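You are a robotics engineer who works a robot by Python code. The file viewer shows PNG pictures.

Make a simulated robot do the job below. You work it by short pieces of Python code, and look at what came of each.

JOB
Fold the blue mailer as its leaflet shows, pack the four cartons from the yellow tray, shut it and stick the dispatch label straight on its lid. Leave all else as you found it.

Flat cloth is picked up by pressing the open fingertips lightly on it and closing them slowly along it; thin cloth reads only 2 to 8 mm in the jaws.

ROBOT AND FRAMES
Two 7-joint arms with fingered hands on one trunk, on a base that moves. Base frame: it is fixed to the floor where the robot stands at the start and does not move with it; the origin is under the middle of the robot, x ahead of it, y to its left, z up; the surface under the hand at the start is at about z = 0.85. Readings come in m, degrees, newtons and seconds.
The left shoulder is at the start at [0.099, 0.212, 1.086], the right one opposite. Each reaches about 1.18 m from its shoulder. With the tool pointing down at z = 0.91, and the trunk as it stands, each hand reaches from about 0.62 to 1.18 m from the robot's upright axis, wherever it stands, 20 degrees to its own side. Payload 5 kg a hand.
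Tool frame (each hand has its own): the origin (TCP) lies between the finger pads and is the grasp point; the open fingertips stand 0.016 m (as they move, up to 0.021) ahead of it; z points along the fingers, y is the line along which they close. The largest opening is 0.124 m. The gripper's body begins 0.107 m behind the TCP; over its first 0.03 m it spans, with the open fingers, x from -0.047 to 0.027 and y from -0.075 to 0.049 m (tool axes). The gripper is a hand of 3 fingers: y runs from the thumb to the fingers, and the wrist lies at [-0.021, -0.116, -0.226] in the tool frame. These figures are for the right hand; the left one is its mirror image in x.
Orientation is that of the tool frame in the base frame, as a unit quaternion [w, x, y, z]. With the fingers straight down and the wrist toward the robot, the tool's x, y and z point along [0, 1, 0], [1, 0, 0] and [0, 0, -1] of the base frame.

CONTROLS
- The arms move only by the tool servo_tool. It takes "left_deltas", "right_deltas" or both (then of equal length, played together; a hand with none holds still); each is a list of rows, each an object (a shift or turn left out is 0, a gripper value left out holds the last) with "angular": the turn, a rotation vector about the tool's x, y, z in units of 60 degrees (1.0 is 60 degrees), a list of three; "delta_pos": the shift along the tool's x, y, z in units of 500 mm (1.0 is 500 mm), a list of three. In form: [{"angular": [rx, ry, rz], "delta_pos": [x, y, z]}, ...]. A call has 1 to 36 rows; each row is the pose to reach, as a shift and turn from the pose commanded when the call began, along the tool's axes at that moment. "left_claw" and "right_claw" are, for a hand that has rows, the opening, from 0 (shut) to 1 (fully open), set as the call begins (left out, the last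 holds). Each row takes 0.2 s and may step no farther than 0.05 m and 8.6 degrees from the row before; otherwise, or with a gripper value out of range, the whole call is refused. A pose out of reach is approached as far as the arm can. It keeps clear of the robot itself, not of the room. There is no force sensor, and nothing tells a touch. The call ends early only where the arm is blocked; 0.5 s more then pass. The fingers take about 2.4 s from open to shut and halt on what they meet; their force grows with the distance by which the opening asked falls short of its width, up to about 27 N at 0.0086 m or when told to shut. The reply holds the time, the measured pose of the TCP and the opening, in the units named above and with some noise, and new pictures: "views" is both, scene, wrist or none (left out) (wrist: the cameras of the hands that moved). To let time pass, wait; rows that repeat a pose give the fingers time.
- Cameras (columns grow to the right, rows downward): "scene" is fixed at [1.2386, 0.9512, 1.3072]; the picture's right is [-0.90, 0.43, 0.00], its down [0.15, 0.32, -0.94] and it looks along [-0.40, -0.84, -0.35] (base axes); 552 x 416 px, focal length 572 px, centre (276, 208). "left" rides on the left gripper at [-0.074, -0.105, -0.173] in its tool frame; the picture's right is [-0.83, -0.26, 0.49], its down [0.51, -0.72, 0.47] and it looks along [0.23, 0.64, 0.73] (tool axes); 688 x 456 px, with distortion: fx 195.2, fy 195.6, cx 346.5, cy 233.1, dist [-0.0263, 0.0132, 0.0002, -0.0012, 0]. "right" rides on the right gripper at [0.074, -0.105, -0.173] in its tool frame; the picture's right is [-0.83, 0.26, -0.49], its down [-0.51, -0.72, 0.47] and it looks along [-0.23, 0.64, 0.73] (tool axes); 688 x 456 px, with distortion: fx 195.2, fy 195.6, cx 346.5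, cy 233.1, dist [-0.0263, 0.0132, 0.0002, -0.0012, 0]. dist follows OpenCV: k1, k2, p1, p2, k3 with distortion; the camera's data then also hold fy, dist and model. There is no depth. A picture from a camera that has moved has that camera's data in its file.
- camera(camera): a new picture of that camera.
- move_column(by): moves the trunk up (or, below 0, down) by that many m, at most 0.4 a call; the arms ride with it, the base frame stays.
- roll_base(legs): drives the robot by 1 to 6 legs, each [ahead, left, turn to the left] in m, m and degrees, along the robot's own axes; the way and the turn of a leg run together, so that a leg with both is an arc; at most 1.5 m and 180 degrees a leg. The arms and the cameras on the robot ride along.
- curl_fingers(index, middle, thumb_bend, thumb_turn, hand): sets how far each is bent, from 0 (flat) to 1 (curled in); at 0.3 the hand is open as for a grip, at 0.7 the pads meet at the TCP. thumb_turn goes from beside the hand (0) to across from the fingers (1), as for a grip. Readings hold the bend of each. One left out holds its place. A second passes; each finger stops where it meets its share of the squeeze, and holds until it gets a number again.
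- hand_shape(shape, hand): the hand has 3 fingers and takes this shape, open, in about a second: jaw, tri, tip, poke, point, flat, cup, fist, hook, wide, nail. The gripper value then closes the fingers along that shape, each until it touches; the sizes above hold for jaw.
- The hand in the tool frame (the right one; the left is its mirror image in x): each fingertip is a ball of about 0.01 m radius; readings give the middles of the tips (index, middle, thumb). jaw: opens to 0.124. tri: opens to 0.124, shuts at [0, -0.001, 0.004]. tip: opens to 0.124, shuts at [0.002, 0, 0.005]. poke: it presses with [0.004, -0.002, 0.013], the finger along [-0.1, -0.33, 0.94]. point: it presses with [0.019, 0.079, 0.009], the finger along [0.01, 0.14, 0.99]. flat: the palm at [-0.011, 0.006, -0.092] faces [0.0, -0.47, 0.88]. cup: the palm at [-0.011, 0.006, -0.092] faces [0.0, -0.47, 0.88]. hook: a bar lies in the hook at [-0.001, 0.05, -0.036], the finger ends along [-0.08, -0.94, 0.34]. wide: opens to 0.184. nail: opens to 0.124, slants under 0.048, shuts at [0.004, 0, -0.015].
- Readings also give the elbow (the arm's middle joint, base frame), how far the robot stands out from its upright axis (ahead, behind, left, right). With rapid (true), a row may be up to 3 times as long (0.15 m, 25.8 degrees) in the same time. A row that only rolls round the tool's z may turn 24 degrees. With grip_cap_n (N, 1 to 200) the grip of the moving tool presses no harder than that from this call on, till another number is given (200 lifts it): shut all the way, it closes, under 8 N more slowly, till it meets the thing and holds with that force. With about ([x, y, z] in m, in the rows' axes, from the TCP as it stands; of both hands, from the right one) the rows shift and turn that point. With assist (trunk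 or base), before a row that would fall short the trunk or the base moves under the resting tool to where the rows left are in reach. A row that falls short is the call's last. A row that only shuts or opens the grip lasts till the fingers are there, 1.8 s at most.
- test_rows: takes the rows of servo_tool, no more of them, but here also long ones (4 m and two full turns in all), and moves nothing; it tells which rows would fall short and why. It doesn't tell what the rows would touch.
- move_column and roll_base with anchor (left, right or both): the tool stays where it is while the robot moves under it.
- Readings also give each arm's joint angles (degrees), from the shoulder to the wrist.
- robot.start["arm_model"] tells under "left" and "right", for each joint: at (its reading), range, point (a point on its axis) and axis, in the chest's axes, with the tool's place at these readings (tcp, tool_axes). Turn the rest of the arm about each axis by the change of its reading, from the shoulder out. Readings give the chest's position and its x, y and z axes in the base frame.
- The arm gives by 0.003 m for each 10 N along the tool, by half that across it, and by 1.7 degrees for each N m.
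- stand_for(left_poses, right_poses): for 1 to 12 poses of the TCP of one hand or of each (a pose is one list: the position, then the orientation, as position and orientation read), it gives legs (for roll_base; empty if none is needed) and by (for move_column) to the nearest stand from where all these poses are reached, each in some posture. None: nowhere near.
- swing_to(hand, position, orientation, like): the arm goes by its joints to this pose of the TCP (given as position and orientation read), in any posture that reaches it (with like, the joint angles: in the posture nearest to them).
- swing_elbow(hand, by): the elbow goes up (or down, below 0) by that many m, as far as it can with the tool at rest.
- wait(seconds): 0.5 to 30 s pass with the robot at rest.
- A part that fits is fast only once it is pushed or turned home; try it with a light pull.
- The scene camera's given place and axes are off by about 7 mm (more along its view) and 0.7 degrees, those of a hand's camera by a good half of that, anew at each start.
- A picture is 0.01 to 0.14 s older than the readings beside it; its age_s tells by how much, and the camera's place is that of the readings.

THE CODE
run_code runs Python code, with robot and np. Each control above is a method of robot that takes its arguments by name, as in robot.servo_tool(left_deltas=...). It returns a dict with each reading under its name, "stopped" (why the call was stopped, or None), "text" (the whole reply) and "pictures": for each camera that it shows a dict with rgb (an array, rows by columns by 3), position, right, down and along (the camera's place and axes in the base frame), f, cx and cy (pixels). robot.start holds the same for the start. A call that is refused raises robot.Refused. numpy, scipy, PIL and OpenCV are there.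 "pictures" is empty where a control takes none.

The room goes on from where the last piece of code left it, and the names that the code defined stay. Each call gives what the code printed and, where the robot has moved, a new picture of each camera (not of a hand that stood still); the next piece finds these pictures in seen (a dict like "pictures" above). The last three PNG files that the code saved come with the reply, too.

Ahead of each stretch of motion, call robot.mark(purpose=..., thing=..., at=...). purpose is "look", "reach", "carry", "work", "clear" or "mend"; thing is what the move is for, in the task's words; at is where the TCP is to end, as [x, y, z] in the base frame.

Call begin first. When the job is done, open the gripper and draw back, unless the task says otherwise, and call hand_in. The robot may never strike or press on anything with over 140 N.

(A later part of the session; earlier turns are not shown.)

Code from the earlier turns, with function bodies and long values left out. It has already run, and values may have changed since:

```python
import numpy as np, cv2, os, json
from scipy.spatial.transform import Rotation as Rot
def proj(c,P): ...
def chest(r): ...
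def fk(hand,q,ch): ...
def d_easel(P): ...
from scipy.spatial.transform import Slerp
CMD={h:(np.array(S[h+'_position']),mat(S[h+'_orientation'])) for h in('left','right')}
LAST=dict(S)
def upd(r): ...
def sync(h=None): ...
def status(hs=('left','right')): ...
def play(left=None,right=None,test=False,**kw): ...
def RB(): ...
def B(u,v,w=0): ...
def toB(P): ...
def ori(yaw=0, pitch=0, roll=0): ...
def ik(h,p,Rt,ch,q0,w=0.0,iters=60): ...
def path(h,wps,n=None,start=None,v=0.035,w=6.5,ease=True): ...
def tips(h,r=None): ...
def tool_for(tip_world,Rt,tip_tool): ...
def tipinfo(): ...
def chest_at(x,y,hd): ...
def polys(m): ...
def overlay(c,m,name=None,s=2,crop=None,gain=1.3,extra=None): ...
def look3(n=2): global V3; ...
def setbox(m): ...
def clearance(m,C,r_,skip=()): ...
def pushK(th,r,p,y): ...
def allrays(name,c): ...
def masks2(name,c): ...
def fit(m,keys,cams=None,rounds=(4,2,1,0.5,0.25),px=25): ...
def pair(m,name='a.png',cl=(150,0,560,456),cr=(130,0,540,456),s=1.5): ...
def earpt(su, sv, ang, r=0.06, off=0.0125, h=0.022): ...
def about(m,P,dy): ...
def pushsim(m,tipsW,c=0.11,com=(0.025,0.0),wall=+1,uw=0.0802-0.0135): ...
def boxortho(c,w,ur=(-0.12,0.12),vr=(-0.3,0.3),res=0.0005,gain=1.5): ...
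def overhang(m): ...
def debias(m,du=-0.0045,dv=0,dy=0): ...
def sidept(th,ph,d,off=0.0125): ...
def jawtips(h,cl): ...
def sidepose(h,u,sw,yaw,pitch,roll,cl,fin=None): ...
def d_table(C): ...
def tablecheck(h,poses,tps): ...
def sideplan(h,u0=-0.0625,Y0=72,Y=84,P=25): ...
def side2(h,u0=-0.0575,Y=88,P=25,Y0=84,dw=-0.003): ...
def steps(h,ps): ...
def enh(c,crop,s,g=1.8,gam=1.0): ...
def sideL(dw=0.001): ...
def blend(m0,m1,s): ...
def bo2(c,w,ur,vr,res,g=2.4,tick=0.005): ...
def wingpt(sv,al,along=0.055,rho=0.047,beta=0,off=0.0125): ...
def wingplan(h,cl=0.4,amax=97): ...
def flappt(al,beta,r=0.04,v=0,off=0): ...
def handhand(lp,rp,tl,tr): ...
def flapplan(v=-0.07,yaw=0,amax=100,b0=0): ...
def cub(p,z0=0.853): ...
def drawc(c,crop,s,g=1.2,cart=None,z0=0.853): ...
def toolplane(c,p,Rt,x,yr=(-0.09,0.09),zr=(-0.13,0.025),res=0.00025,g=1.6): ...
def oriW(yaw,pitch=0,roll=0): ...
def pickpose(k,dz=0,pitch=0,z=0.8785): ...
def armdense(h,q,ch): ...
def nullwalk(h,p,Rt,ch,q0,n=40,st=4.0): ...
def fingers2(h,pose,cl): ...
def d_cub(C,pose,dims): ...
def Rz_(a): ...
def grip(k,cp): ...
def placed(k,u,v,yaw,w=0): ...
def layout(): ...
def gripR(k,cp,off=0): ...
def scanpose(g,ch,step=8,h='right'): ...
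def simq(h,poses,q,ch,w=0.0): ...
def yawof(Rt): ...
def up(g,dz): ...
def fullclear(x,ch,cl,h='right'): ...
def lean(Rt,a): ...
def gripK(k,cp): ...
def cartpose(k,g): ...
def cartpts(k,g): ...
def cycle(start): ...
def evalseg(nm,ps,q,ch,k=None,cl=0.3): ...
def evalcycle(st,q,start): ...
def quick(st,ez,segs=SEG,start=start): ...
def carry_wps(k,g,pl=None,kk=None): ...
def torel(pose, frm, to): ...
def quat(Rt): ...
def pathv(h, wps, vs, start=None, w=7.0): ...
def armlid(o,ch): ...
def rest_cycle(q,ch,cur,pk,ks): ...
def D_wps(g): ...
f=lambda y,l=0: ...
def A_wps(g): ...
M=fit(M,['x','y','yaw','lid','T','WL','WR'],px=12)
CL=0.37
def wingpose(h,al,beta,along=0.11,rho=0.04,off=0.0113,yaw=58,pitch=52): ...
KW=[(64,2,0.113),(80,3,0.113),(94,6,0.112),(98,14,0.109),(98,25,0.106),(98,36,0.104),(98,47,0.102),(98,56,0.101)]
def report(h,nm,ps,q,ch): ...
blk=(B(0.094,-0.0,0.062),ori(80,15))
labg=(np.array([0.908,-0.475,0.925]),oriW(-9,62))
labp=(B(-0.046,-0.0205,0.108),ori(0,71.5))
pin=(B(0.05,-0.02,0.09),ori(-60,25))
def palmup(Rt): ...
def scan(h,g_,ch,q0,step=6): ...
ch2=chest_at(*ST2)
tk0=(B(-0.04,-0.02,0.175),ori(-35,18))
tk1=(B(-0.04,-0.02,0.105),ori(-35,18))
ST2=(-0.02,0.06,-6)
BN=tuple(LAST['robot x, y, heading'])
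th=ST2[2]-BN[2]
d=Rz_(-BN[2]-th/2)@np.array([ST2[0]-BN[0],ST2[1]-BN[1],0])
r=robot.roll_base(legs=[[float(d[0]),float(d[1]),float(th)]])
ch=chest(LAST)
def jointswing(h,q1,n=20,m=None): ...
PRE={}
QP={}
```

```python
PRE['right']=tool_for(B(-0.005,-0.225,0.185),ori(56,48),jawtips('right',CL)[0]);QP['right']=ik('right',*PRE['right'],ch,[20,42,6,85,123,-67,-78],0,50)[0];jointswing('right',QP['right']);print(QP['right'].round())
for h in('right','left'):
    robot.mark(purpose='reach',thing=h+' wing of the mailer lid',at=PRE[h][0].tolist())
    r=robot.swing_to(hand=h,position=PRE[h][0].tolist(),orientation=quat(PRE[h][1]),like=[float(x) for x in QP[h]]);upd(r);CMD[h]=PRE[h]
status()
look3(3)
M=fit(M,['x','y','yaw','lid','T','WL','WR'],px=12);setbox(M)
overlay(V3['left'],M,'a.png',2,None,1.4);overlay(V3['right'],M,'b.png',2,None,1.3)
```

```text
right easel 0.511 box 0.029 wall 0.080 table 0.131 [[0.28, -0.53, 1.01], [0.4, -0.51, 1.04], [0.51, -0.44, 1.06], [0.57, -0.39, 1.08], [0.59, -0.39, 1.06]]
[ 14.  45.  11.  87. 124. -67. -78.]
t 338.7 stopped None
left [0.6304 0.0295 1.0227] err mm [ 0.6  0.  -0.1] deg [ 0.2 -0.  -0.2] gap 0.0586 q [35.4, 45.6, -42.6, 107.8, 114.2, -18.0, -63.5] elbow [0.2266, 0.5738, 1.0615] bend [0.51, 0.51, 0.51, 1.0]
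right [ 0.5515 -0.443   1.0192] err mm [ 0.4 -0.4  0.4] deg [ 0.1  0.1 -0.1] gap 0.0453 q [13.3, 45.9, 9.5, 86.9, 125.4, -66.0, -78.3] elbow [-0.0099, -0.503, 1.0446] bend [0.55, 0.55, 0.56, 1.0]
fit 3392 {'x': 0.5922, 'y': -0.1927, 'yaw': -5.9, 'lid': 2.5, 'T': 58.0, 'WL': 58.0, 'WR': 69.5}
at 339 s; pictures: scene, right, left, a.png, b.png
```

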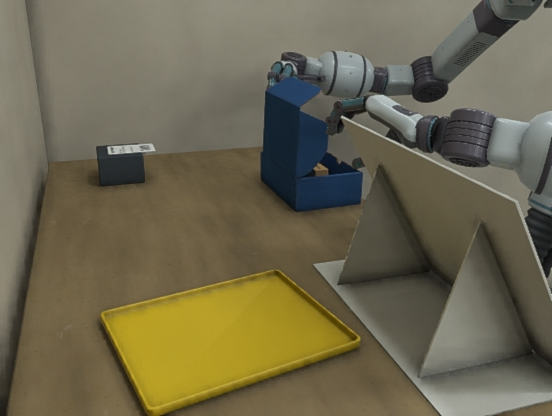

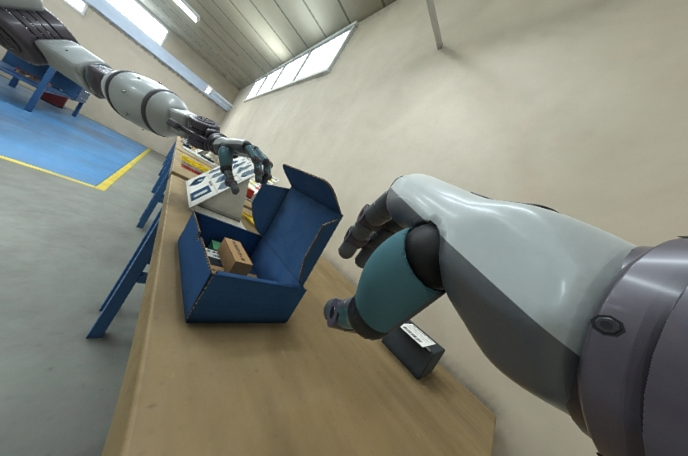

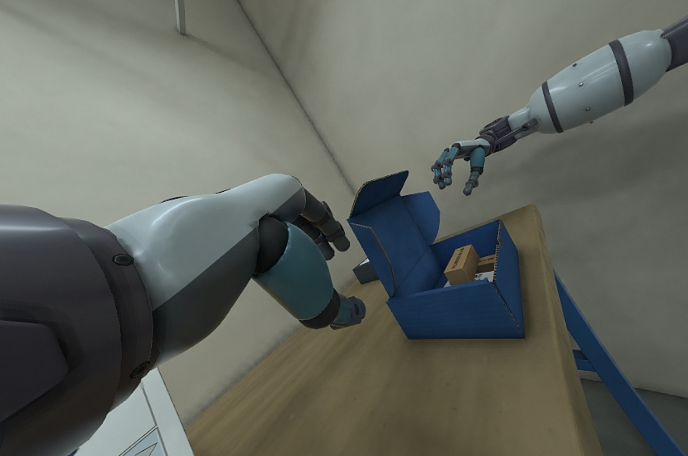

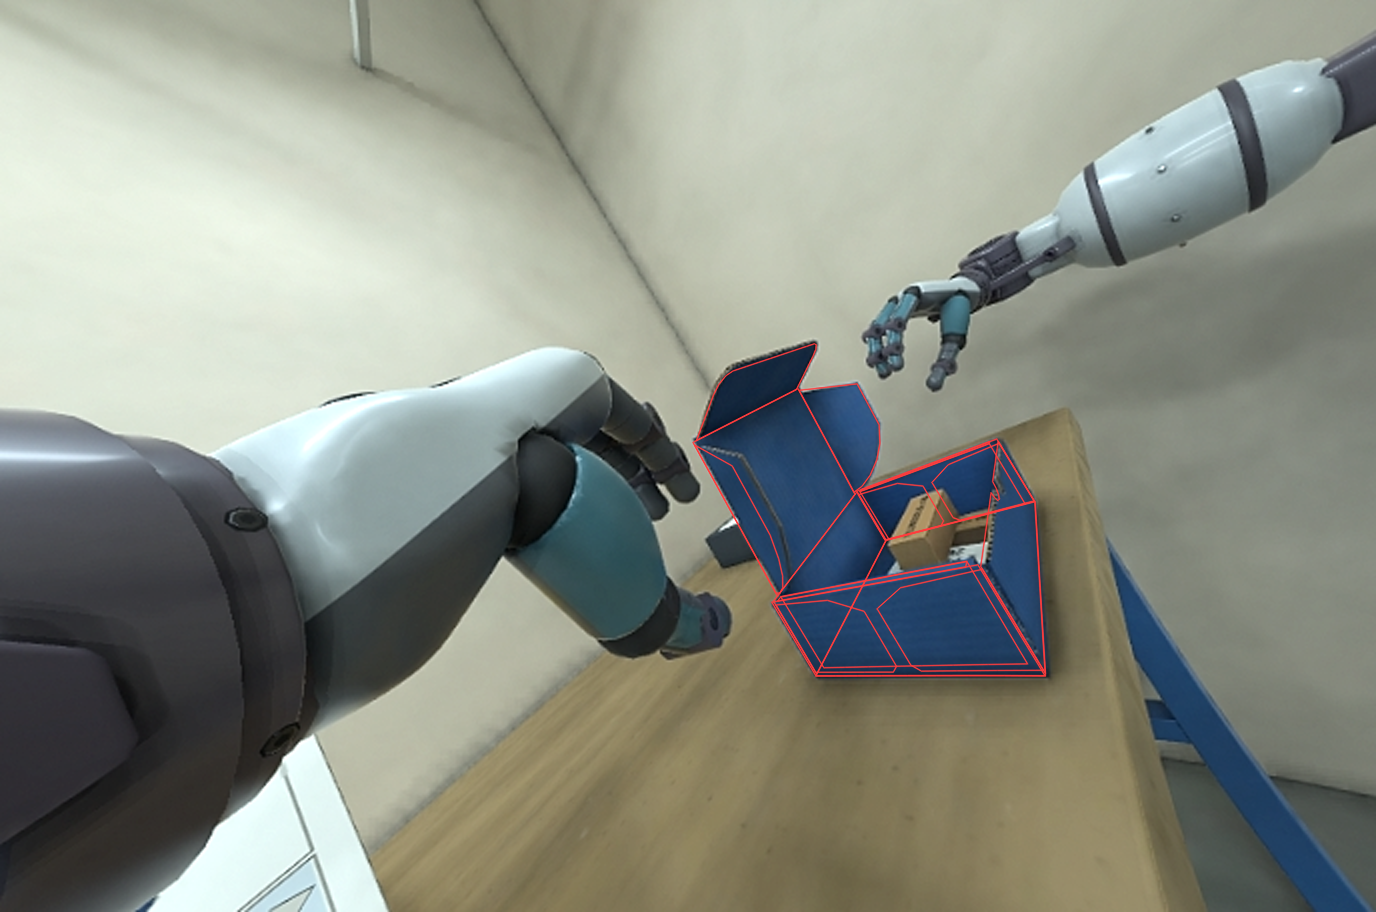

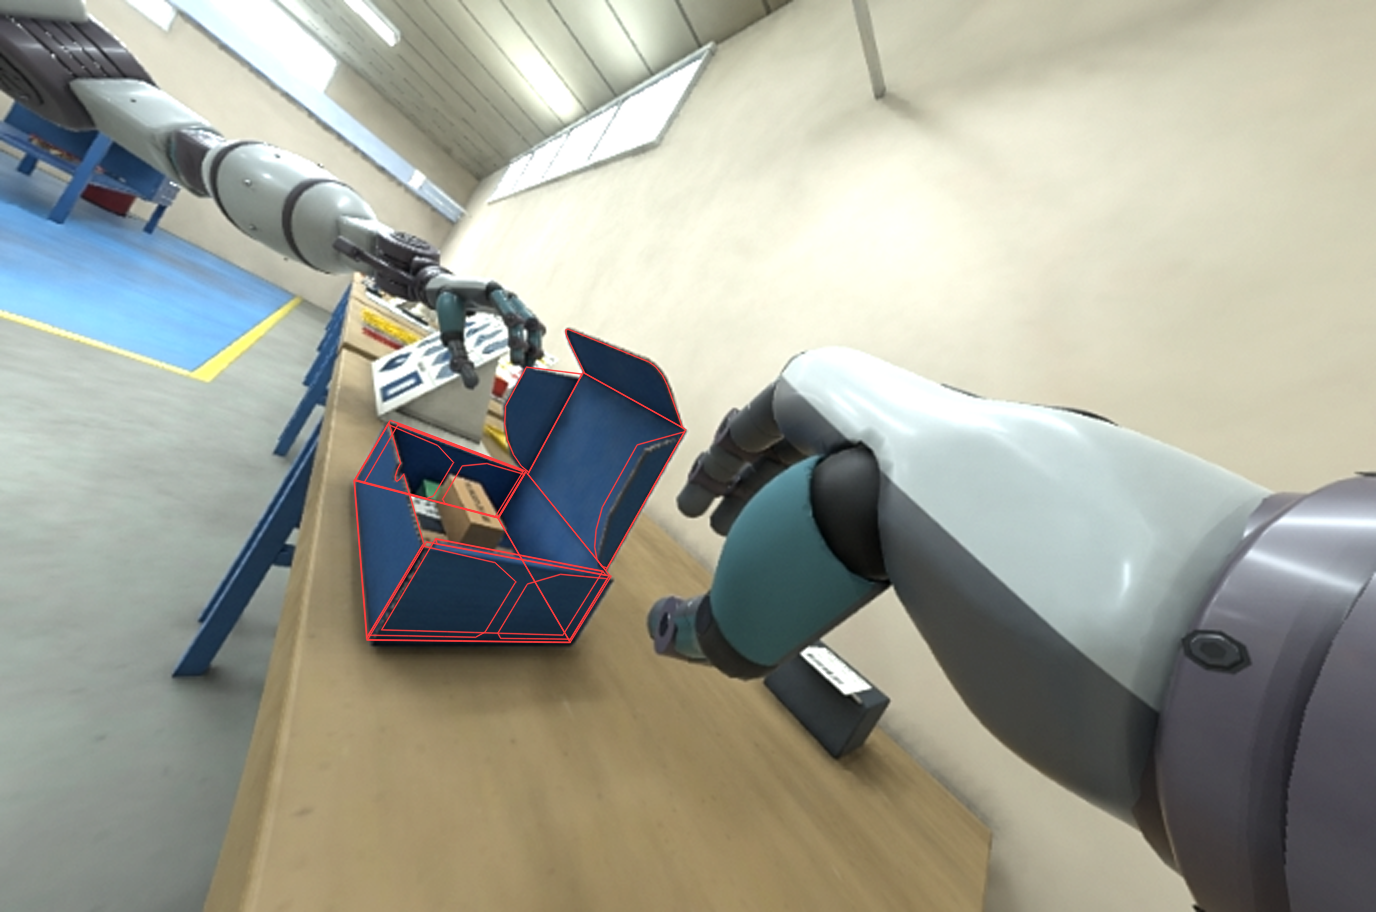

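```python
M.update(WL=65,WR=64,yaw=-6.1);setbox(M);ch=chest(LAST)
TP={h:np.array(LAST[h+'_fingertips']) for h in('left','right')};print(TP)
def wingpose(h,al,beta,along=0.11,rho=0.04,off=0.0113,yaw=58,pitch=52):
    sv=-1 if h=='right' else 1;return tool_for(wingpt(sv,al,along,rho,beta,off),ori(-sv*yaw,pitch),TP[h][0])
for h in('left','right'):
    cl=0.47 if h=='left' else 0.37
    for k in KW:
        C,r_=fingers2(h,wingpose(h,*k),cl);m=dict(M,WL=k[0],WR=k[0],lid=k[1]);print(h,k,clearance(m,C[1:],r_[1:],('base',)),clearance(m,C[:1],r_[:1],('base',)))
q=np.array(LAST['left_joint angles'])
Wk=nullwalk('left',*CMD['left'],ch,q)
for qq in [q]+[min(Wk,key=lambda a:abs(fk('left',a,ch)[2][3][2]-z)) for z in(1.0,0.97)]:
    print(qq.round())
    o=report('left','wing',path('left',[wingpose('left',64,2,0.113,off=0.025)])+[wingpose('left',*k) for k in KW],qq,ch)
    for nm,g_ in[('tk0',tk0),('tk1',tk1),('pin',pin)]: o=report('left',nm,path('left',[g_],start=o[-1][4:6],v=0.02),o[-1][0],ch)
```

```text
{'left': array([[-0.0074,  0.0383,  0.0047],
       [ 0.0156,  0.0384,  0.0048],
       [ 0.    , -0.0404,  0.0038]]), 'right': array([[ 0.0083,  0.0324,  0.0057],
       [-0.0154,  0.0326,  0.0049],
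       [ 0.    , -0.0341,  0.0035]])}
left (64, 2, 0.113) (-0.002, 'WL', 0) (-0.002, 'WL', 0)
left (80, 3, 0.113) (-0.003, 'WL', 0) (-0.002, 'WL', 0)
left (94, 6, 0.112) (-0.004, 'WL', 0) (-0.003, 'WL', 0)
left (98, 14, 0.109) (-0.004, 'WL', 0) (-0.003, 'WL', 0)
left (98, 25, 0.106) (-0.005, 'WL', 0) (-0.003, 'WL', 0)
left (98, 36, 0.104) (-0.006, 'WL', 0) (-0.003, 'WL', 0)
left (98, 47, 0.102) (-0.006, 'WL', 0) (-0.003, 'WL', 0)
left (98, 56, 0.101) (-0.006, 'WL', 0) (-0.003, 'WL', 0)
right (64, 2, 0.113) (-0.001, 'WR', 0) (-0.001, 'WR', 0)
right (80, 3, 0.113) (-0.002, 'WR', 0) (-0.001, 'WR', 0)
right (94, 6, 0.112) (-0.003, 'WR', 0) (-0.001, 'WR', 0)
right (98, 14, 0.109) (-0.004, 'WR', 0) (-0.002, 'WR', 0)
right (98, 25, 0.106) (-0.004, 'WR', 0) (-0.002, 'WR', 0)
right (98, 36, 0.104) (-0.005, 'WR', 0) (-0.002, 'WR', 0)
right (98, 47, 0.102) (-0.005, 'WR', 0) (-0.002, 'WR', 0)
right (98, 56, 0.101) (-0.006, 'WR', 0) (-0.002, 'WR', 0)
[ 35.  46. -43. 108. 114. -18. -64.]
  left wing 10 mg 37 err 0.0 easel 0.069 wall 0.836 table 0.074 [ 24.  34. -40. 104. 113. -17. -78.] [0.17 0.5  0.98] dq 4.0
  left tk0 11 mg 0 err 0.19 easel 0.113 wall 0.524 table 0.09 [ 143.  -23. -147.  117.  164.   45.   -1.] [0.33 0.03 1.64] dq 27.0
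  left tk1 4 mg 0 err 0.207 easel 0.389 wall 0.516 table 0.223 [ 130.  -18. -147.  114.  164.   50.  -15.] [0.4  0.06 1.57] dq 5.0
  left pin 6 mg 0 err 0.153 easel 0.154 wall 0.543 table 0.146 [ 108.    9. -139.   92.  136.   22.  -26.] [0.49 0.27 1.42] dq 11.0
[ 27.  36. -28. 108.  99. -29. -55.]
  left wing 10 mg 37 err 0.0 easel 0.069 wall 0.836 table 0.074 [ 18.  27. -31. 104. 100. -25. -71.] [0.14 0.46 0.95] dq 5.0
  left tk0 11 mg 17 err 0.0 easel 0.113 wall 0.62 table 0.09 [ 29.  -6. -35. 114.   4. -78.   5.] [0.19 0.18 0.93] dq 20.0
  left tk1 4 mg 18 err 0.0 easel 0.289 wall 0.62 table 0.169 [ 24.  -3. -36. 110.   3. -69.   4.] [0.16 0.2  0.92] dq 3.0
  left pin 6 mg 21 err 0.0 easel 0.151 wall 0.621 table 0.128 [ 38.   6. -36.  92.  45. -54. -24.] [0.27 0.27 0.97] dq 9.0
[ 23.  29. -19. 108.  92. -38. -54.]
  left wing 10 mg 37 err 0.0 easel 0.069 wall 0.836 table 0.074 [ 15.  21. -24. 104.  94. -32. -69.] [0.11 0.42 0.92] dq 4.0
  left tk0 11 mg 14 err 0.0 easel 0.113 wall 0.62 table 0.09 [ 26.  -9. -33. 114.   2. -78.  -0.] [0.17 0.15 0.93] dq 14.0
  left tk1 4 mg 14 err 0.0 easel 0.3 wall 0.62 table 0.169 [ 22.  -7. -33. 110.   2. -70.  -1.] [0.14 0.18 0.92] dq 3.0
  left pin 6 mg 17 err 0.0 easel 0.159 wall 0.621 table 0.125 [ 36.   2. -32.  92.  44. -57. -28.] [0.26 0.24 0.96] dq 9.0
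at 339 s; pictures: none, as the robot has not moved
```

```python
robot.mark(purpose='reach',thing='wings of the mailer lid',at=wingpose('left',64,2,0.113)[0].tolist())
r=robot.swing_elbow(hand='left',by=-0.08);upd(r);status(['left'])
KW=[(64,2,0.113,58),(74,2.5,0.113,59),(84,3.5,0.113,60),(92,6,0.112,60),(96,10,0.111,60),(97,15,0.109,60),(97,20,0.107,60)]
KW2=[(97,25,0.106,60),(97,31,0.105,59),(97,38,0.104,58),(97,45,0.103,56),(96,51,0.102,55),(96,56,0.101,54)]
WP={}
for h in('left','right'):
    n=6
    WP[h]=path(h,[wingpose(h,60,2,0.113,off=0.03,pitch=55),wingpose(h,62,2,0.113,off=0.015,pitch=57)],n=n,ease=False)+[wingpose(h,a,b,al,pitch=p) for a,b,al,p in KW]
    steps(h,WP[h]);o=report(h,'wing',WP[h]+[wingpose(h,a,b,al,pitch=p) for a,b,al,p in KW2],LAST[h+'_joint angles'],ch)
    cl=0.47 if h=='left' else 0.37
    print([clearance(M,*fingers2(h,p,cl),('base',)) for p in WP[h][:n]])
    for a,b,al,p in KW[-2:]+KW2:
        C,r_=fingers2(h,wingpose(h,a,b,al,pitch=p),cl);m=dict(M,WL=a,WR=a,lid=b);print('   ',a,b,clearance(m,C[1:],r_[1:],('base',)),clearance(m,C[:1],r_[:1],('base',)),clearance(m,C[12:],r_[12:],('base',)),round((d_table(C)-r_).min(),3))
```

```text
t 340.0 stopped None
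left [0.6305 0.0297 1.0227] err mm [ 0.7  0.2 -0.1] deg [ 0.2 -0.1 -0. ] gap 0.0586 q [25.5, 34.1, -24.8, 107.9, 96.0, -32.4, -54.3] elbow [0.1866, 0.508, 0.9908] bend [0.51, 0.51, 0.51, 1.0]
steps [(0.018, 1.1), (0.014, 1.1), (0.012, 1.1), (0.011, 1.1), (0.01, 1.2), (0.013, 1.5), (0.005, 1.0), (0.008, 1.0), (0.009, 1.0), (0.009, 0.0), (0.01, 0.0), (0.011, 0.0), (0.011, 0.0)]
  left wing 19 mg 39 err 0.0 easel 0.058 wall 0.839 table 0.066 [ 15.  23. -25. 103. 101. -30. -75.] [0.11 0.43 0.93] dq 3.0
[(0.042, 'WL', 0), (0.039, 'WL', 0), (0.033, 'WL', 0), (0.025, 'WL', 0), (0.017, 'WL', 0), (0.004, 'WL', 0)]
    97 15 (-0.002, 'WL', 0) (-0.003, 'WL', 0) (0.033, 'SL', 0) 0.094
    97 20 (-0.002, 'WL', 0) (-0.003, 'WL', 0) (0.028, 'SL', 0) 0.086
    97 25 (-0.002, 'WL', 0) (-0.003, 'WL', 0) (0.025, 'SL', 0) 0.078
    97 31 (-0.003, 'WL', 0) (-0.003, 'WL', 0) (0.024, 'SL', 0) 0.069
    97 38 (-0.003, 'WL', 0) (-0.003, 'WL', 0) (0.024, 'SL', 0) 0.058
    97 45 (-0.004, 'WL', 0) (-0.003, 'WL', 0) (0.026, 'SL', 0) 0.046
    96 51 (-0.004, 'WL', 0) (-0.003, 'WL', 0) (0.028, 'SL', 0) 0.036
    96 56 (-0.005, 'WL', 0) (-0.003, 'WL', 0) (0.029, 'SL', 0) 0.027
steps [(0.03, 1.4), (0.024, 1.4), (0.019, 1.4), (0.016, 1.4), (0.015, 1.4), (0.019, 2.2), (0.005, 1.0), (0.008, 1.0), (0.009, 1.0), (0.009, 0.0), (0.01, 0.0), (0.011, 0.0), (0.011, 0.0)]
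  right wing 19 mg 36 err 0.0 easel 0.555 wall 0.151 table 0.062 [ 10.  35.   6.  88. 124. -64. -88.] [-0.02 -0.43  0.98] dq 5.0
[(0.064, 'WR', 1), (0.054, 'WR', 0), (0.046, 'WR', 0), (0.036, 'WR', 1), (0.023, 'WR', 0), (0.005, 'WR', 0)]
    97 15 (-0.001, 'WR', 0) (-0.001, 'WR', 0) (0.036, 'WR', 0) 0.105
    97 20 (-0.001, 'WR', 0) (-0.001, 'WR', 0) (0.032, 'PR', 0) 0.097
    97 25 (-0.001, 'WR', 0) (-0.001, 'WR', 0) (0.027, 'SR', 0) 0.089
    97 31 (-0.002, 'WR', 0) (-0.001, 'WR', 0) (0.022, 'SR', 0) 0.08
    97 38 (-0.002, 'WR', 0) (-0.001, 'WR', 0) (0.02, 'SR', 0) 0.068
    97 45 (-0.003, 'WR', 0) (-0.002, 'WR', 0) (0.022, 'SR', 0) 0.057
    96 51 (-0.004, 'WR', 0) (-0.002, 'WR', 0) (0.023, 'SR', 0) 0.046
    96 56 (-0.004, 'WR', 0) (-0.002, 'WR', 0) (0.024, 'SR', 0) 0.037
at 340 s; pictures: scene
```

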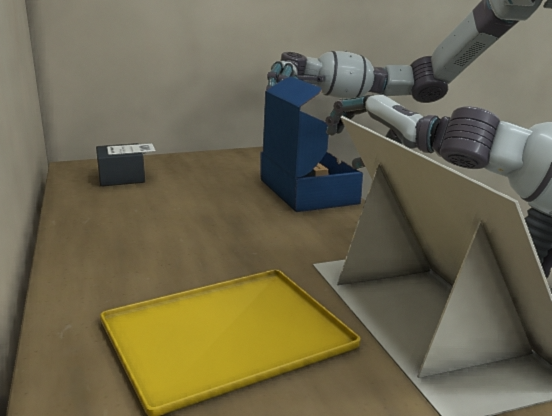

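```python
robot.mark(purpose='work',thing='fold the lid wings in and shut the lid',at=WP['right'][-1][0].tolist())
r=play(WP['left'],WP['right']);status();tipinfo()
look3(3)
M2=fit(dict(M,lid=20,WL=97,WR=97),['x','y','yaw','lid','T','WL','WR'],px=15)
def view3(m,s=3,g=1.4):
    out=[]
    for k in('left','right','scene'):
        c=V3[k];P=np.concatenate(list(polys(m).values()));uv=proj(c,P);lo=np.maximum(uv.min(0)-25,0);hi=np.minimum(uv.max(0)+25,c['rgb'].shape[1::-1])
        sc_=min(6,900/max(hi-lo));overlay(c,m,k[0]+'.png',int(sc_),(*lo,*hi),g)
view3(M2)
```

```text
t 343.8 stopped None
left [ 0.6051 -0.0535  0.9818] err mm [-1.  -0.1  0.3] deg [ 0.  0. -0.] gap 0.0587 q [18.5, 19.6, -22.3, 103.3, 103.8, -32.0, -75.9] elbow [0.1336, 0.4061, 0.9271] bend [0.51, 0.51, 0.51, 1.0]
right [ 0.5769 -0.3289  0.9858] err mm [-1.5  1.7 -1.3] deg [ 0.1  0.1 -0.1] gap 0.0455 q [14.4, 33.1, 6.8, 88.0, 126.9, -64.3, -85.6] elbow [0.0142, -0.4224, 0.9742] bend [0.56, 0.55, 0.56, 1.0]
left tool [[-0.0086, 0.0394, 0.0043], [0.0156, 0.0384, 0.0048], [0.0, -0.0404, 0.0038]] box [[3.1, 115.3, 161.8], [23.6, 128.2, 160.6], [-11.0, 154.1, 92.9]]
right tool [[0.009, 0.0325, 0.0051], [-0.0154, 0.0326, 0.0049], [0.0, -0.0341, 0.0035]] box [[2.6, -114.8, 159.4], [23.2, -127.9, 159.6], [-8.3, -148.9, 102.5]]
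fit 3753 {'x': 0.5932, 'y': -0.1932, 'yaw': -5.6, 'lid': 9.0, 'T': 55.0, 'WL': 102.0, 'WR': 92.5}
at 344 s; pictures: scene, right, left, l.png, r.png, s.png
```

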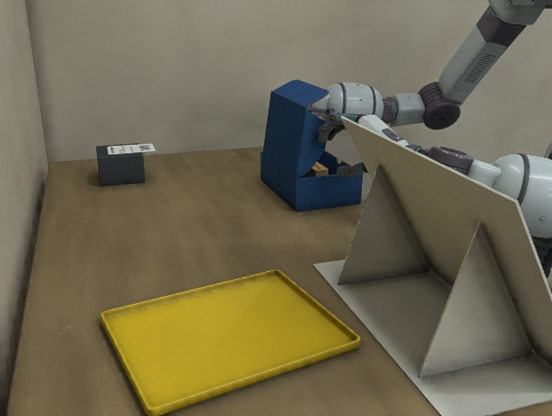

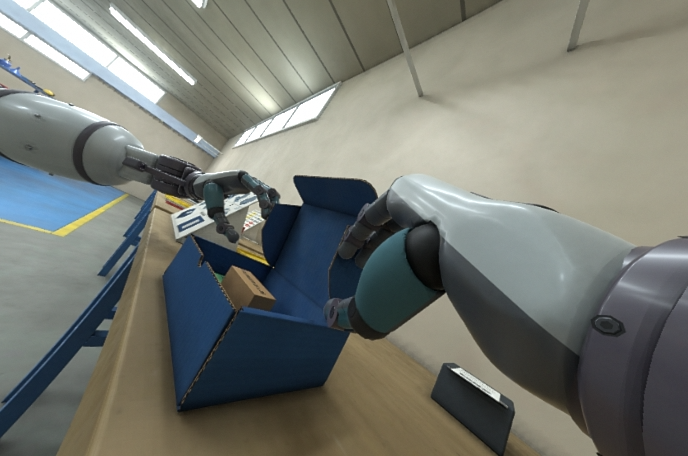

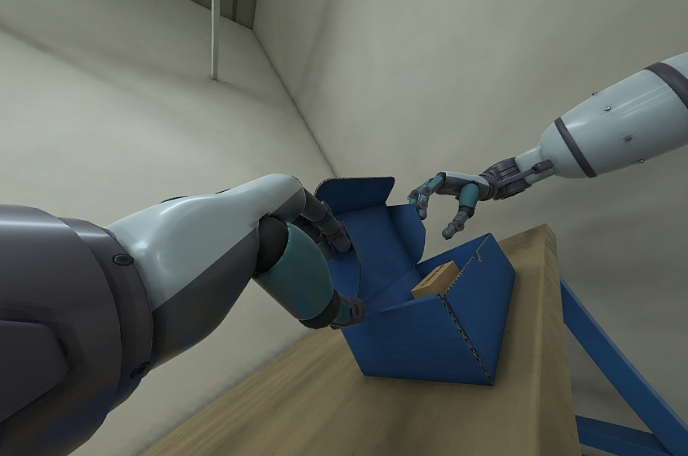

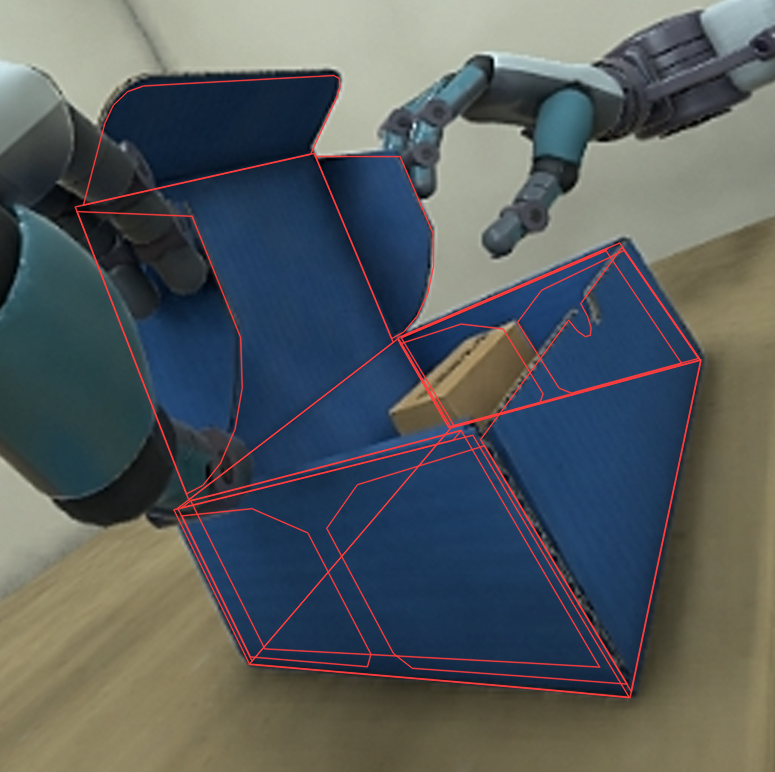

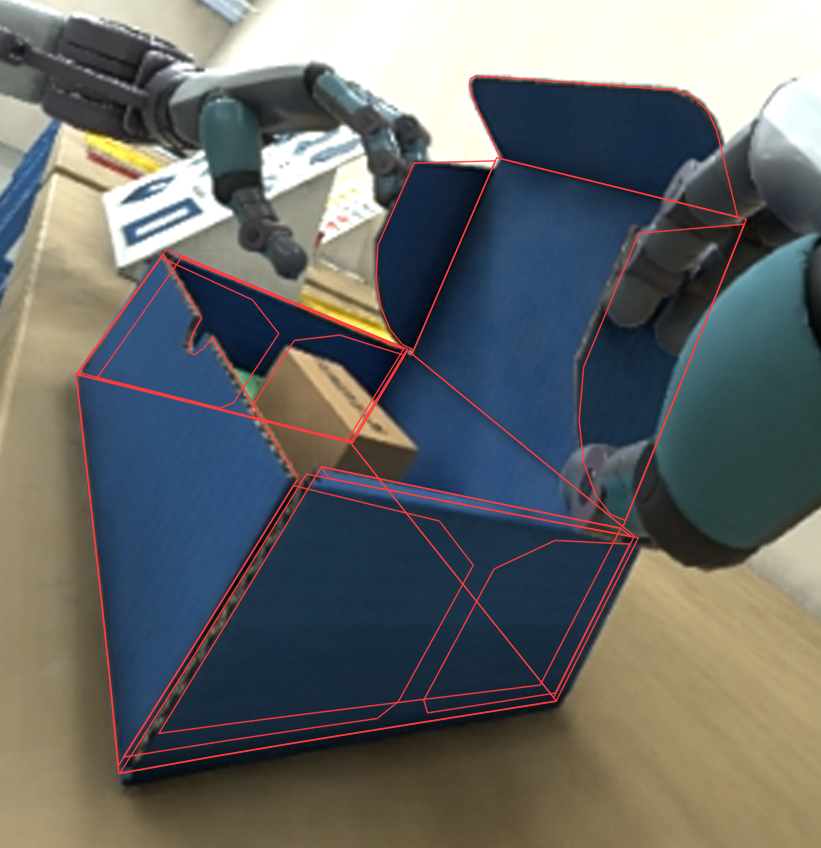

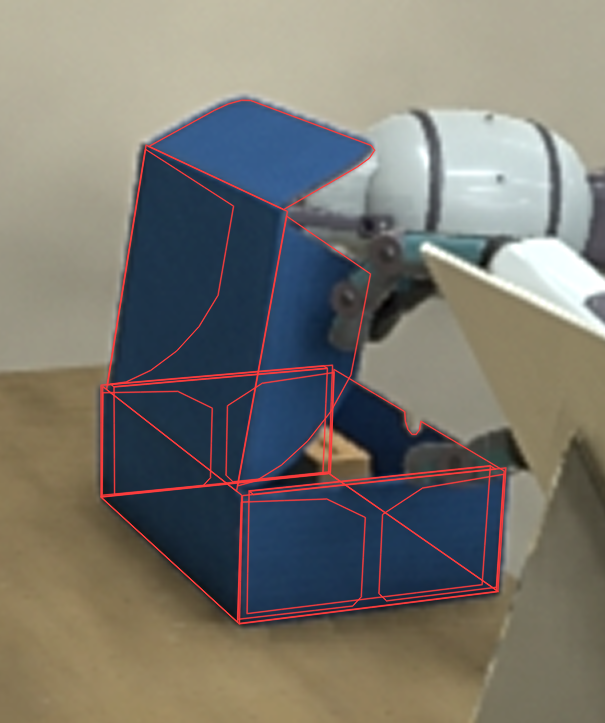

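```python
M.update(x=0.5928,y=-0.193,yaw=-5.8);setbox(M);ch=chest(LAST)
CLR=0.29
def lidframe(beta):
    b=np.radians(beta);e1=RB()@[-np.sin(b),0,np.cos(b)];e2=RB()@[-np.cos(b),0,-np.sin(b)];return B(0.0802,0,0.0738),e1,e2,RB()@[0,1,0]
def straddle(beta,a=0.12,vf=-0.095,gap=0.0,psi=23,tau=20,cl=None):
    o,e1,e2,ev=lidframe(beta);p_,t_=np.radians([psi,tau])
    y=-e2*np.cos(p_)+ev*np.sin(p_);z=(e2*np.sin(p_)+ev*np.cos(p_))*np.cos(t_)-e1*np.sin(t_);Rt=np.c_[np.cross(y,z),y,z]
    yy=0.0105+0.0612*(cl or CLR);tp=np.array([[0.0085,yy-0.001,0.005],[-0.0157,yy-0.001,0.005]])
    mid=o+a*e1+vf*ev;p=mid-Rt@tp.mean(0);f=((tp@Rt.T+p-o)@e2).max()
    return (p+e2*(-0.0113-gap-f),Rt)
def inlid(P,beta):
    o,e1,e2,ev=lidframe(beta);return (np.array(P)-o)@np.c_[e1,e2,ev]
for tau in(0,20,40):
    g0=straddle(2.5,0.125,tau=tau);tp=np.array([[0.0085,0.0272,0.005],[-0.0157,0.0272,0.005],[0,-0.0295,0.0035]])
    print('tau',tau,inlid(tp@g0[1].T+g0[0],2.5).round(4).tolist())
    o=report('right','to',path('right',[straddle(2.5,0.125,-0.16,tau=tau),g0]),LAST['right_joint angles'],ch)
    o=report('right','close',[straddle(b,0.125-0.02*min(b/30,1),tau=tau) for b in range(5,57,4)],o[-1][0],ch)
    o=report('right','shut',path('right',[straddle(60,0.105,psi=0,tau=tau),straddle(90,0.11,psi=0,tau=tau)],start=o[-1][4:6]),o[-1][0],ch)
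    for b in(2.5,25,40,55):
        g_=straddle(b,0.125-0.02*min(b/30,1),tau=tau);C,r_=fingers2('right',g_,CLR);m=dict(M,lid=b,WR=97,WL=97,T=58);keep=[i for i in range(16) if i not in(0,6,12)];print('   ',b,clearance(m,C[keep],r_[keep],('base',)),clearance(m,C[[12]],r_[[12]],('base','WR')))
```

```text
tau 0 [[0.1371, -0.0113, -0.095], [0.1129, -0.0113, -0.095], [0.1286, 0.0404, -0.1186]]
  right to 18 mg 27 err 0.0 easel 0.546 wall 0.182 table 0.102 [ 42.  40. -23.  63. 137. -78.  -5.] [ 0.17 -0.47  1.07] dq 6.0
  right close 13 mg 26 err 0.0 easel 0.545 wall 0.239 table 0.049 [ 32.  35. -10.  64. 137. -89. -57.] [ 0.13 -0.44  1.02] dq 4.0
  right shut 10 mg 0 err 0.007 easel 0.548 wall 0.251 table -0.078 [  37.   22.   -3.   38.  144. -115.  -99.] [ 0.19 -0.35  0.99] dq 7.0
    2.5 (0.023, 'lid', 5) (0.028, 'lid', 0)
    25 (0.023, 'lid', 5) (0.028, 'lid', 0)
    40 (0.023, 'lid', 5) (0.029, 'lid', 0)
    55 (0.023, 'lid', 5) (0.018, 'PR', 0)
tau 20 [[0.1364, -0.0113, -0.0912], [0.1136, -0.0145, -0.0988], [0.1289, 0.0393, -0.1173]]
  right to 16 mg 37 err 0.0 easel 0.534 wall 0.183 table 0.105 [ 44.  46. -26.  72. 124. -72.  -6.] [ 0.16 -0.51  1.11] dq 7.0
  right close 13 mg 33 err 0.0 easel 0.533 wall 0.225 table 0.096 [ 21.  39.  -5.  82. 131. -70. -61.] [ 0.05 -0.46  1.01] dq 5.0
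  right shut 10 mg 18 err 0.0 easel 0.543 wall 0.248 table -0.073 [  22.   19.    8.   59.  143.  -97. -103.] [ 0.09 -0.32  0.94] dq 7.0
    2.5 (0.022, 'WR', 10) (0.027, 'lid', 0)
    25 (0.022, 'WR', 10) (0.027, 'lid', 0)
    40 (0.022, 'WR', 10) (0.027, 'lid', 0)
    55 (0.022, 'WR', 10) (0.019, 'PR', 0)
tau 40 [[0.1343, -0.0113, -0.0879], [0.1157, -0.0173, -0.1022], [0.1287, 0.0384, -0.1161]]
  right to 14 mg 38 err 0.0 easel 0.512 wall 0.186 table 0.11 [ 46.  51. -29.  83. 109. -66.  -3.] [ 0.14 -0.53  1.14] dq 9.0
  right close 13 mg 43 err 0.0 easel 0.512 wall 0.186 table 0.131 [ 11.  41.  -1.  97. 121. -49. -63.] [-0.02 -0.47  1.01] dq 6.0
  right shut 10 mg 23 err 0.0 easel 0.527 wall 0.259 table -0.026 [  13.   12.   17.   73.  141.  -81. -110.] [ 0.02 -0.27  0.91] dq 9.0
    2.5 (0.018, 'WR', 10) (0.026, 'lid', 0)
    25 (0.017, 'WR', 10) (0.026, 'lid', 0)
    40 (0.017, 'WR', 10) (0.026, 'lid', 0)
    55 (0.017, 'WR', 10) (0.019, 'PR', 0)
at 344 s; pictures: none, as the robot has not moved
```

```python
TAU=30
def slerp2(A,Bq,s): return (A[0]+(Bq[0]-A[0])*s,Slerp([0,1],Rot.from_matrix([A[1],Bq[1]]))(s).as_matrix())
s_out=straddle(3,0.122,-0.155,gap=0.006,tau=TAU);s_in=straddle(3,0.122,-0.095,gap=0.002,tau=TAU)
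m1=slerp2(CMD['right'],s_out,0.25);m1=(m1[0]+RB()@[0,-0.035,0],m1[1]);m2=slerp2(CMD['right'],s_out,0.7);m2=(m2[0]+RB()@[0,-0.02,0],m2[1])
rp=pathv('right',[m1,m2,s_out,straddle(3,0.122,-0.125,gap=0.005,tau=TAU),s_in],[0.02,0.04,0.04,0.028,0.014,0.009],w=8)
o=report('right','to',rp,LAST['right_joint angles'],ch)
for i,p in enumerate(rp):
    C,r_=fingers2('right',p,0.33 if i<2 else CLR);print(i,(toB(p[0])*1000).round(),clearance(dict(M,lid=3,WR=64,WL=97),C,r_,('base',)),clearance(dict(M,lid=3,WR=64,WL=97),C[:12],r_[:12],('base',)))
n=len(rp)
lw=[wingpose('left',72,6,0.108,0.048,off=0.014,pitch=60),wingpose('left',64,3,0.113,0.038,off=0.017,pitch=60)]
lp=path('left',lw,n=n-4)+[wingpose('left',a,3,0.113,0.038,pitch=60) for a in(68,78,88,95)]
report('left','re',lp,LAST['left_joint angles'],ch);steps('left',lp);steps('right',rp)
```

```text
right to 15 mg 37 err 0.0 easel 0.524 wall 0.184 table 0.106 [ 45.  48. -27.  77. 117. -68.  -5.] [ 0.15 -0.52  1.12] dq 9.0
0 [   4. -153.  139.] (-0.002, 'WR', 1) (-0.002, 'WR', 1)
1 [   9. -169.  144.] (-0.002, 'WR', 0) (-0.002, 'WR', 0)
2 [  16. -180.  150.] (0.011, 'WR', 0) (0.011, 'WR', 0)
3 [  22. -181.  157.] (0.016, 'WR', 0) (0.016, 'WR', 0)
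4 [  30. -181.  164.] (0.02, 'WR', 0) (0.02, 'WR', 0)
5 [  37. -180.  171.] (0.025, 'WR', 0) (0.025, 'WR', 0)
6 [  45. -179.  179.] (0.029, 'WR', 0) (0.029, 'WR', 0)
7 [  53. -178.  186.] (0.032, 'WR', 0) (0.032, 'WR', 0)
8 [  61. -175.  194.] (0.034, 'WR', 0) (0.034, 'WR', 0)
9 [  67. -171.  200.] (0.033, 'WR', 0) (0.033, 'WR', 0)
10 [  69. -160.  201.] (0.025, 'WR', 0) (0.025, 'WR', 0)
11 [  68. -142.  201.] (0.011, 'WR', 12) (0.011, 'lid', 0)
12 [  67. -129.  201.] (-0.002, 'WR', 12) (0.006, 'lid', 0)
13 [  66. -117.  201.] (-0.01, 'WR', 12) (0.004, 'lid', 0)
14 [  65. -108.  201.] (-0.002, 'WR', 13) (0.004, 'lid', 0)
  left re 15 mg 41 err 0.0 easel 0.06 wall 0.846 table 0.092 [ 23.  20. -23. 101. 103. -32. -72.] [0.17 0.4  0.93] dq 1.0
steps [(0.004, 0.0), (0.004, 0.0), (0.005, 0.0), (0.006, 0.1), (0.007, 0.1), (0.007, 0.1), (0.006, 0.0), (0.006, 0.0), (0.005, 0.0), (0.004, 0.0), (0.004, 0.0), (0.008, 0.0), (0.007, 0.0), (0.007, 0.0), (0.005, 0.0)]
steps [(0.015, 4.4), (0.018, 5.4), (0.014, 6.8), (0.01, 7.8), (0.01, 7.8), (0.011, 7.8), (0.011, 7.8), (0.011, 7.7), (0.012, 6.9), (0.009, 6.2), (0.011, 3.9), (0.018, 0.0), (0.013, 0.0), (0.011, 0.0), (0.01, 0.0)]
at 344 s; pictures: none, as the robot has not moved
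```

```python
A0=0.116
s_out=straddle(3,A0,-0.155,gap=0.006,tau=TAU);s_in=straddle(3,A0,-0.095,gap=0.002,tau=TAU)
m1=slerp2(CMD['right'],s_out,0.25);m1=(m1[0]+RB()@[0,-0.035,0],m1[1]);m2=slerp2(CMD['right'],s_out,0.7);m2=(m2[0]+RB()@[0,-0.02,0],m2[1])
rp=pathv('right',[m1,m2,s_out,straddle(3,A0,-0.125,gap=0.005,tau=TAU),s_in],[0.02,0.04,0.04,0.028,0.014,0.009],w=8);n=len(rp)
lp=path('left',lw,n=n-4)+[wingpose('left',a,3,0.113,0.038,pitch=60) for a in(68,78,88,95)]
robot.mark(purpose='mend',thing='new hold on the lid and its wings',at=s_in[0].tolist())
r=play(lp,rp,right_claw=CLR);status();tipinfo()
look3(3)
M2=fit(dict(M,lid=4,WL=97,WR=97),['x','y','yaw','lid','T','WL','WR'],px=15);view3(M2)
for h in('left','right'): print(inlid(tips(h),M2['lid']).round(4).tolist())
```

```text
t 347.3 stopped None
left [ 0.636  -0.0557  1.0054] err mm [-0.4 -0.6 -0.4] deg [-0.   0.1  0.1] gap 0.0579 q [23.1, 20.2, -23.5, 101.5, 102.9, -31.2, -72.2] elbow [0.1719, 0.4075, 0.9363] bend [0.52, 0.51, 0.51, 1.0]
right [ 0.6469 -0.3074  1.0451] err mm [-0.1 -0.4 -1.7] deg [-0.2  0.   0.1] gap 0.0356 q [44.8, 47.9, -27.2, 76.8, 116.4, -68.6, -5.7] elbow [0.1514, -0.5174, 1.1172] bend [0.58, 0.58, 0.58, 1.0]
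left tool [[-0.0085, 0.0378, 0.005], [0.0156, 0.0384, 0.0048], [0.0, -0.0404, 0.0038]] box [[34.3, 116.8, 183.7], [54.8, 129.5, 184.2], [20.1, 155.3, 116.5]]
right tool [[0.009, 0.0275, 0.0046], [-0.0148, 0.0279, 0.0054], [-0.0018, -0.0293, 0.0043]] box [[87.0, -89.7, 199.7], [92.9, -100.0, 179.0], [37.6, -117.3, 188.0]]
fit 6507 {'x': 0.5913, 'y': -0.1908, 'yaw': -5.6, 'lid': 4.0, 'T': 56.5, 'WL': 134.5, 'WR': 87.5}
[[0.1128, 0.0382, 0.1168], [0.1119, 0.0177, 0.1295], [0.0468, 0.057, 0.1553]]
[[0.1251, -0.0156, -0.0897], [0.104, -0.02, -0.1], [0.1169, 0.0346, -0.1173]]
at 347 s; pictures: scene, right, left, l.png, r.png, s.png
```

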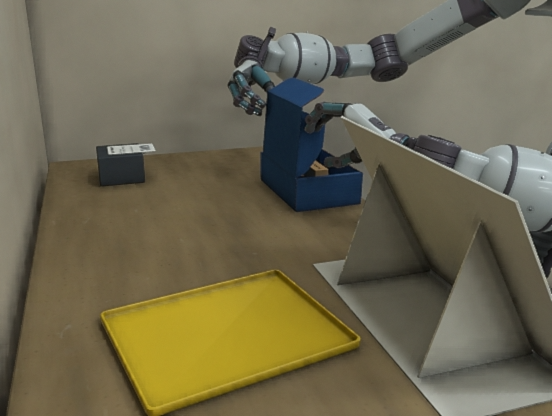

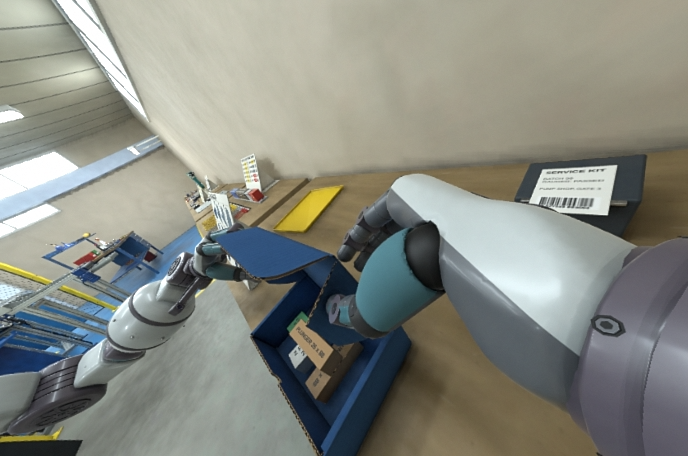

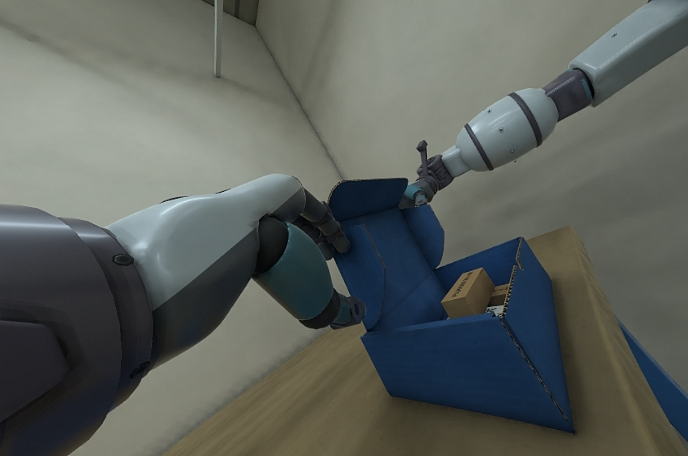

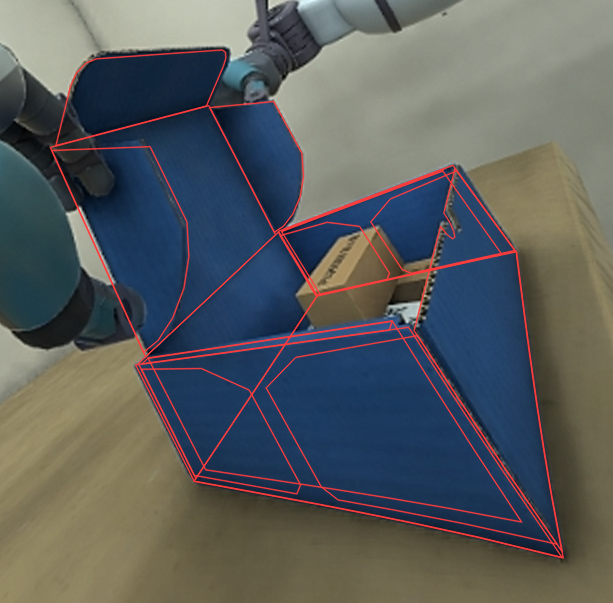

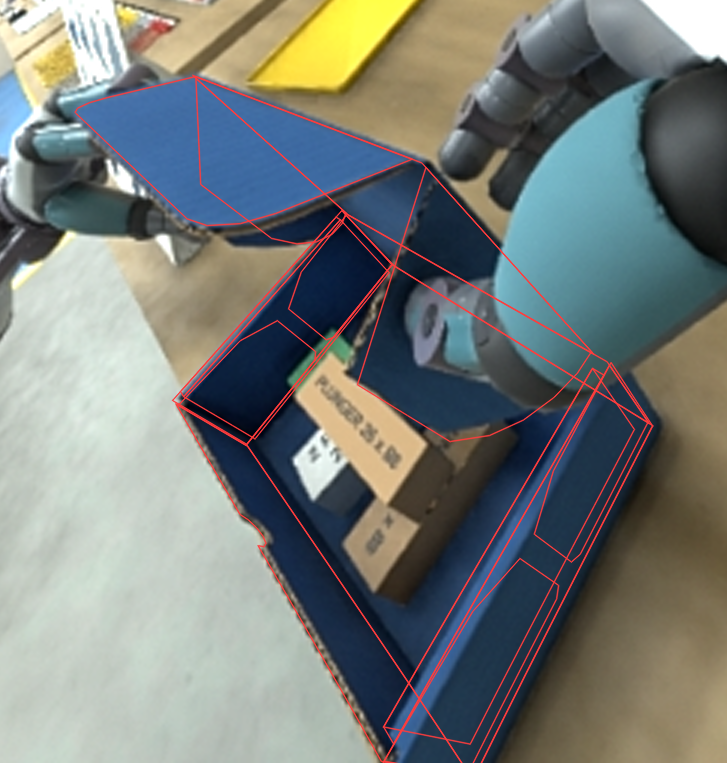

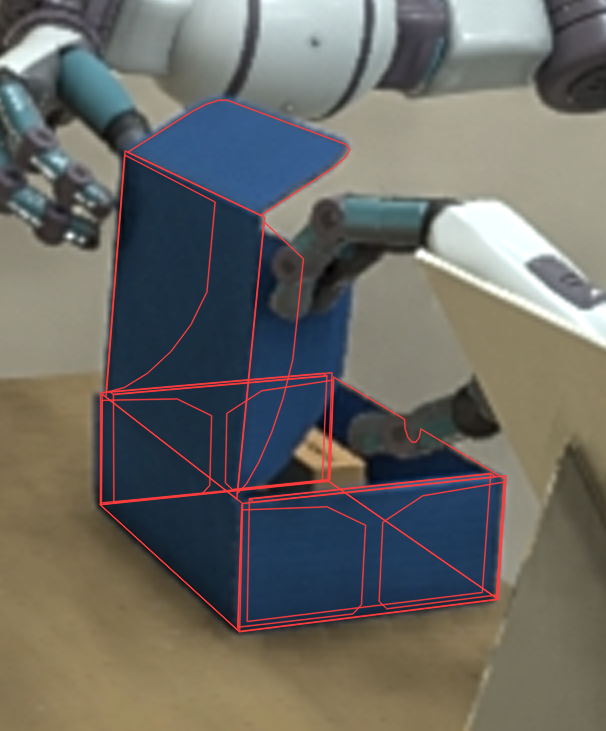

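```python
M.update(x=0.5922,y=-0.1915,yaw=-5.7);setbox(M);RS=V3['right']
def aof(b): return A0-0.016*min(max(b-3,0)/30,1)
def closeR(b,vf=-0.093): 
    g_=straddle(b,aof(b),vf,tau=TAU);return (g_[0]+[0,0,0.001],g_[1])
def closeL(b): return wingpose('left',96,b,0.113-0.010*min(max(b-3,0)/30,1),0.038,pitch=60-6*max(b-25,0)/31)
bs=[4.5,8,12,16,20,24]
robot.mark(purpose='work',thing='shut the lid with its wings inside',at=closeR(55)[0].tolist())
r=play([closeL(b) for b in bs],[closeR(b) for b in bs]);status();tipinfo()
look3(3)
M2=fit(dict(M,lid=24,WL=97,WR=95,T=57),['x','y','yaw','lid','T'],px=15);view3(M2)
for h in('left','right'): print(inlid(tips(h),M2['lid']).round(4).tolist())
```

```text
t 349.2 stopped None
left [ 0.6016 -0.0511  0.9772] err mm [-0.1 -0.2  1.2] deg [-0.1  0.  -0.3] gap 0.0584 q [17.8, 19.6, -22.1, 103.5, 104.2, -32.0, -76.7] elbow [0.1324, 0.4049, 0.924] bend [0.52, 0.51, 0.51, 1.0]
right [ 0.6068 -0.299   1.0244] err mm [-0.5  0.5  1. ] deg [-0.  -0.  -0.2] gap 0.0345 q [30.2, 48.4, -16.5, 86.8, 120.2, -59.0, -26.8] elbow [0.0813, -0.5163, 1.0741] bend [0.57, 0.58, 0.59, 1.0]
left tool [[-0.0089, 0.0378, 0.0048], [0.0156, 0.0384, 0.0048], [0.0, -0.0404, 0.0038]] box [[-0.0, 116.4, 155.6], [21.0, 129.0, 156.1], [-13.5, 154.9, 88.3]]
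right tool [[0.009, 0.0293, 0.0043], [-0.0148, 0.0279, 0.0054], [-0.0001, -0.029, 0.0034]] box [[44.7, -86.6, 187.2], [56.0, -97.2, 169.1], [0.5, -114.1, 159.4]]
fit 5510 {'x': 0.5929, 'y': -0.1933, 'yaw': -5.5, 'lid': 21.0, 'T': 55.0}
[[0.1051, 0.0456, 0.1164], [0.098, 0.0258, 0.129], [0.0471, 0.0823, 0.1549]]
[[0.1186, -0.0075, -0.0866], [0.0977, -0.0115, -0.0972], [0.1085, 0.0437, -0.1141]]
at 349 s; pictures: scene, right, left, l.png, r.png, s.png
```

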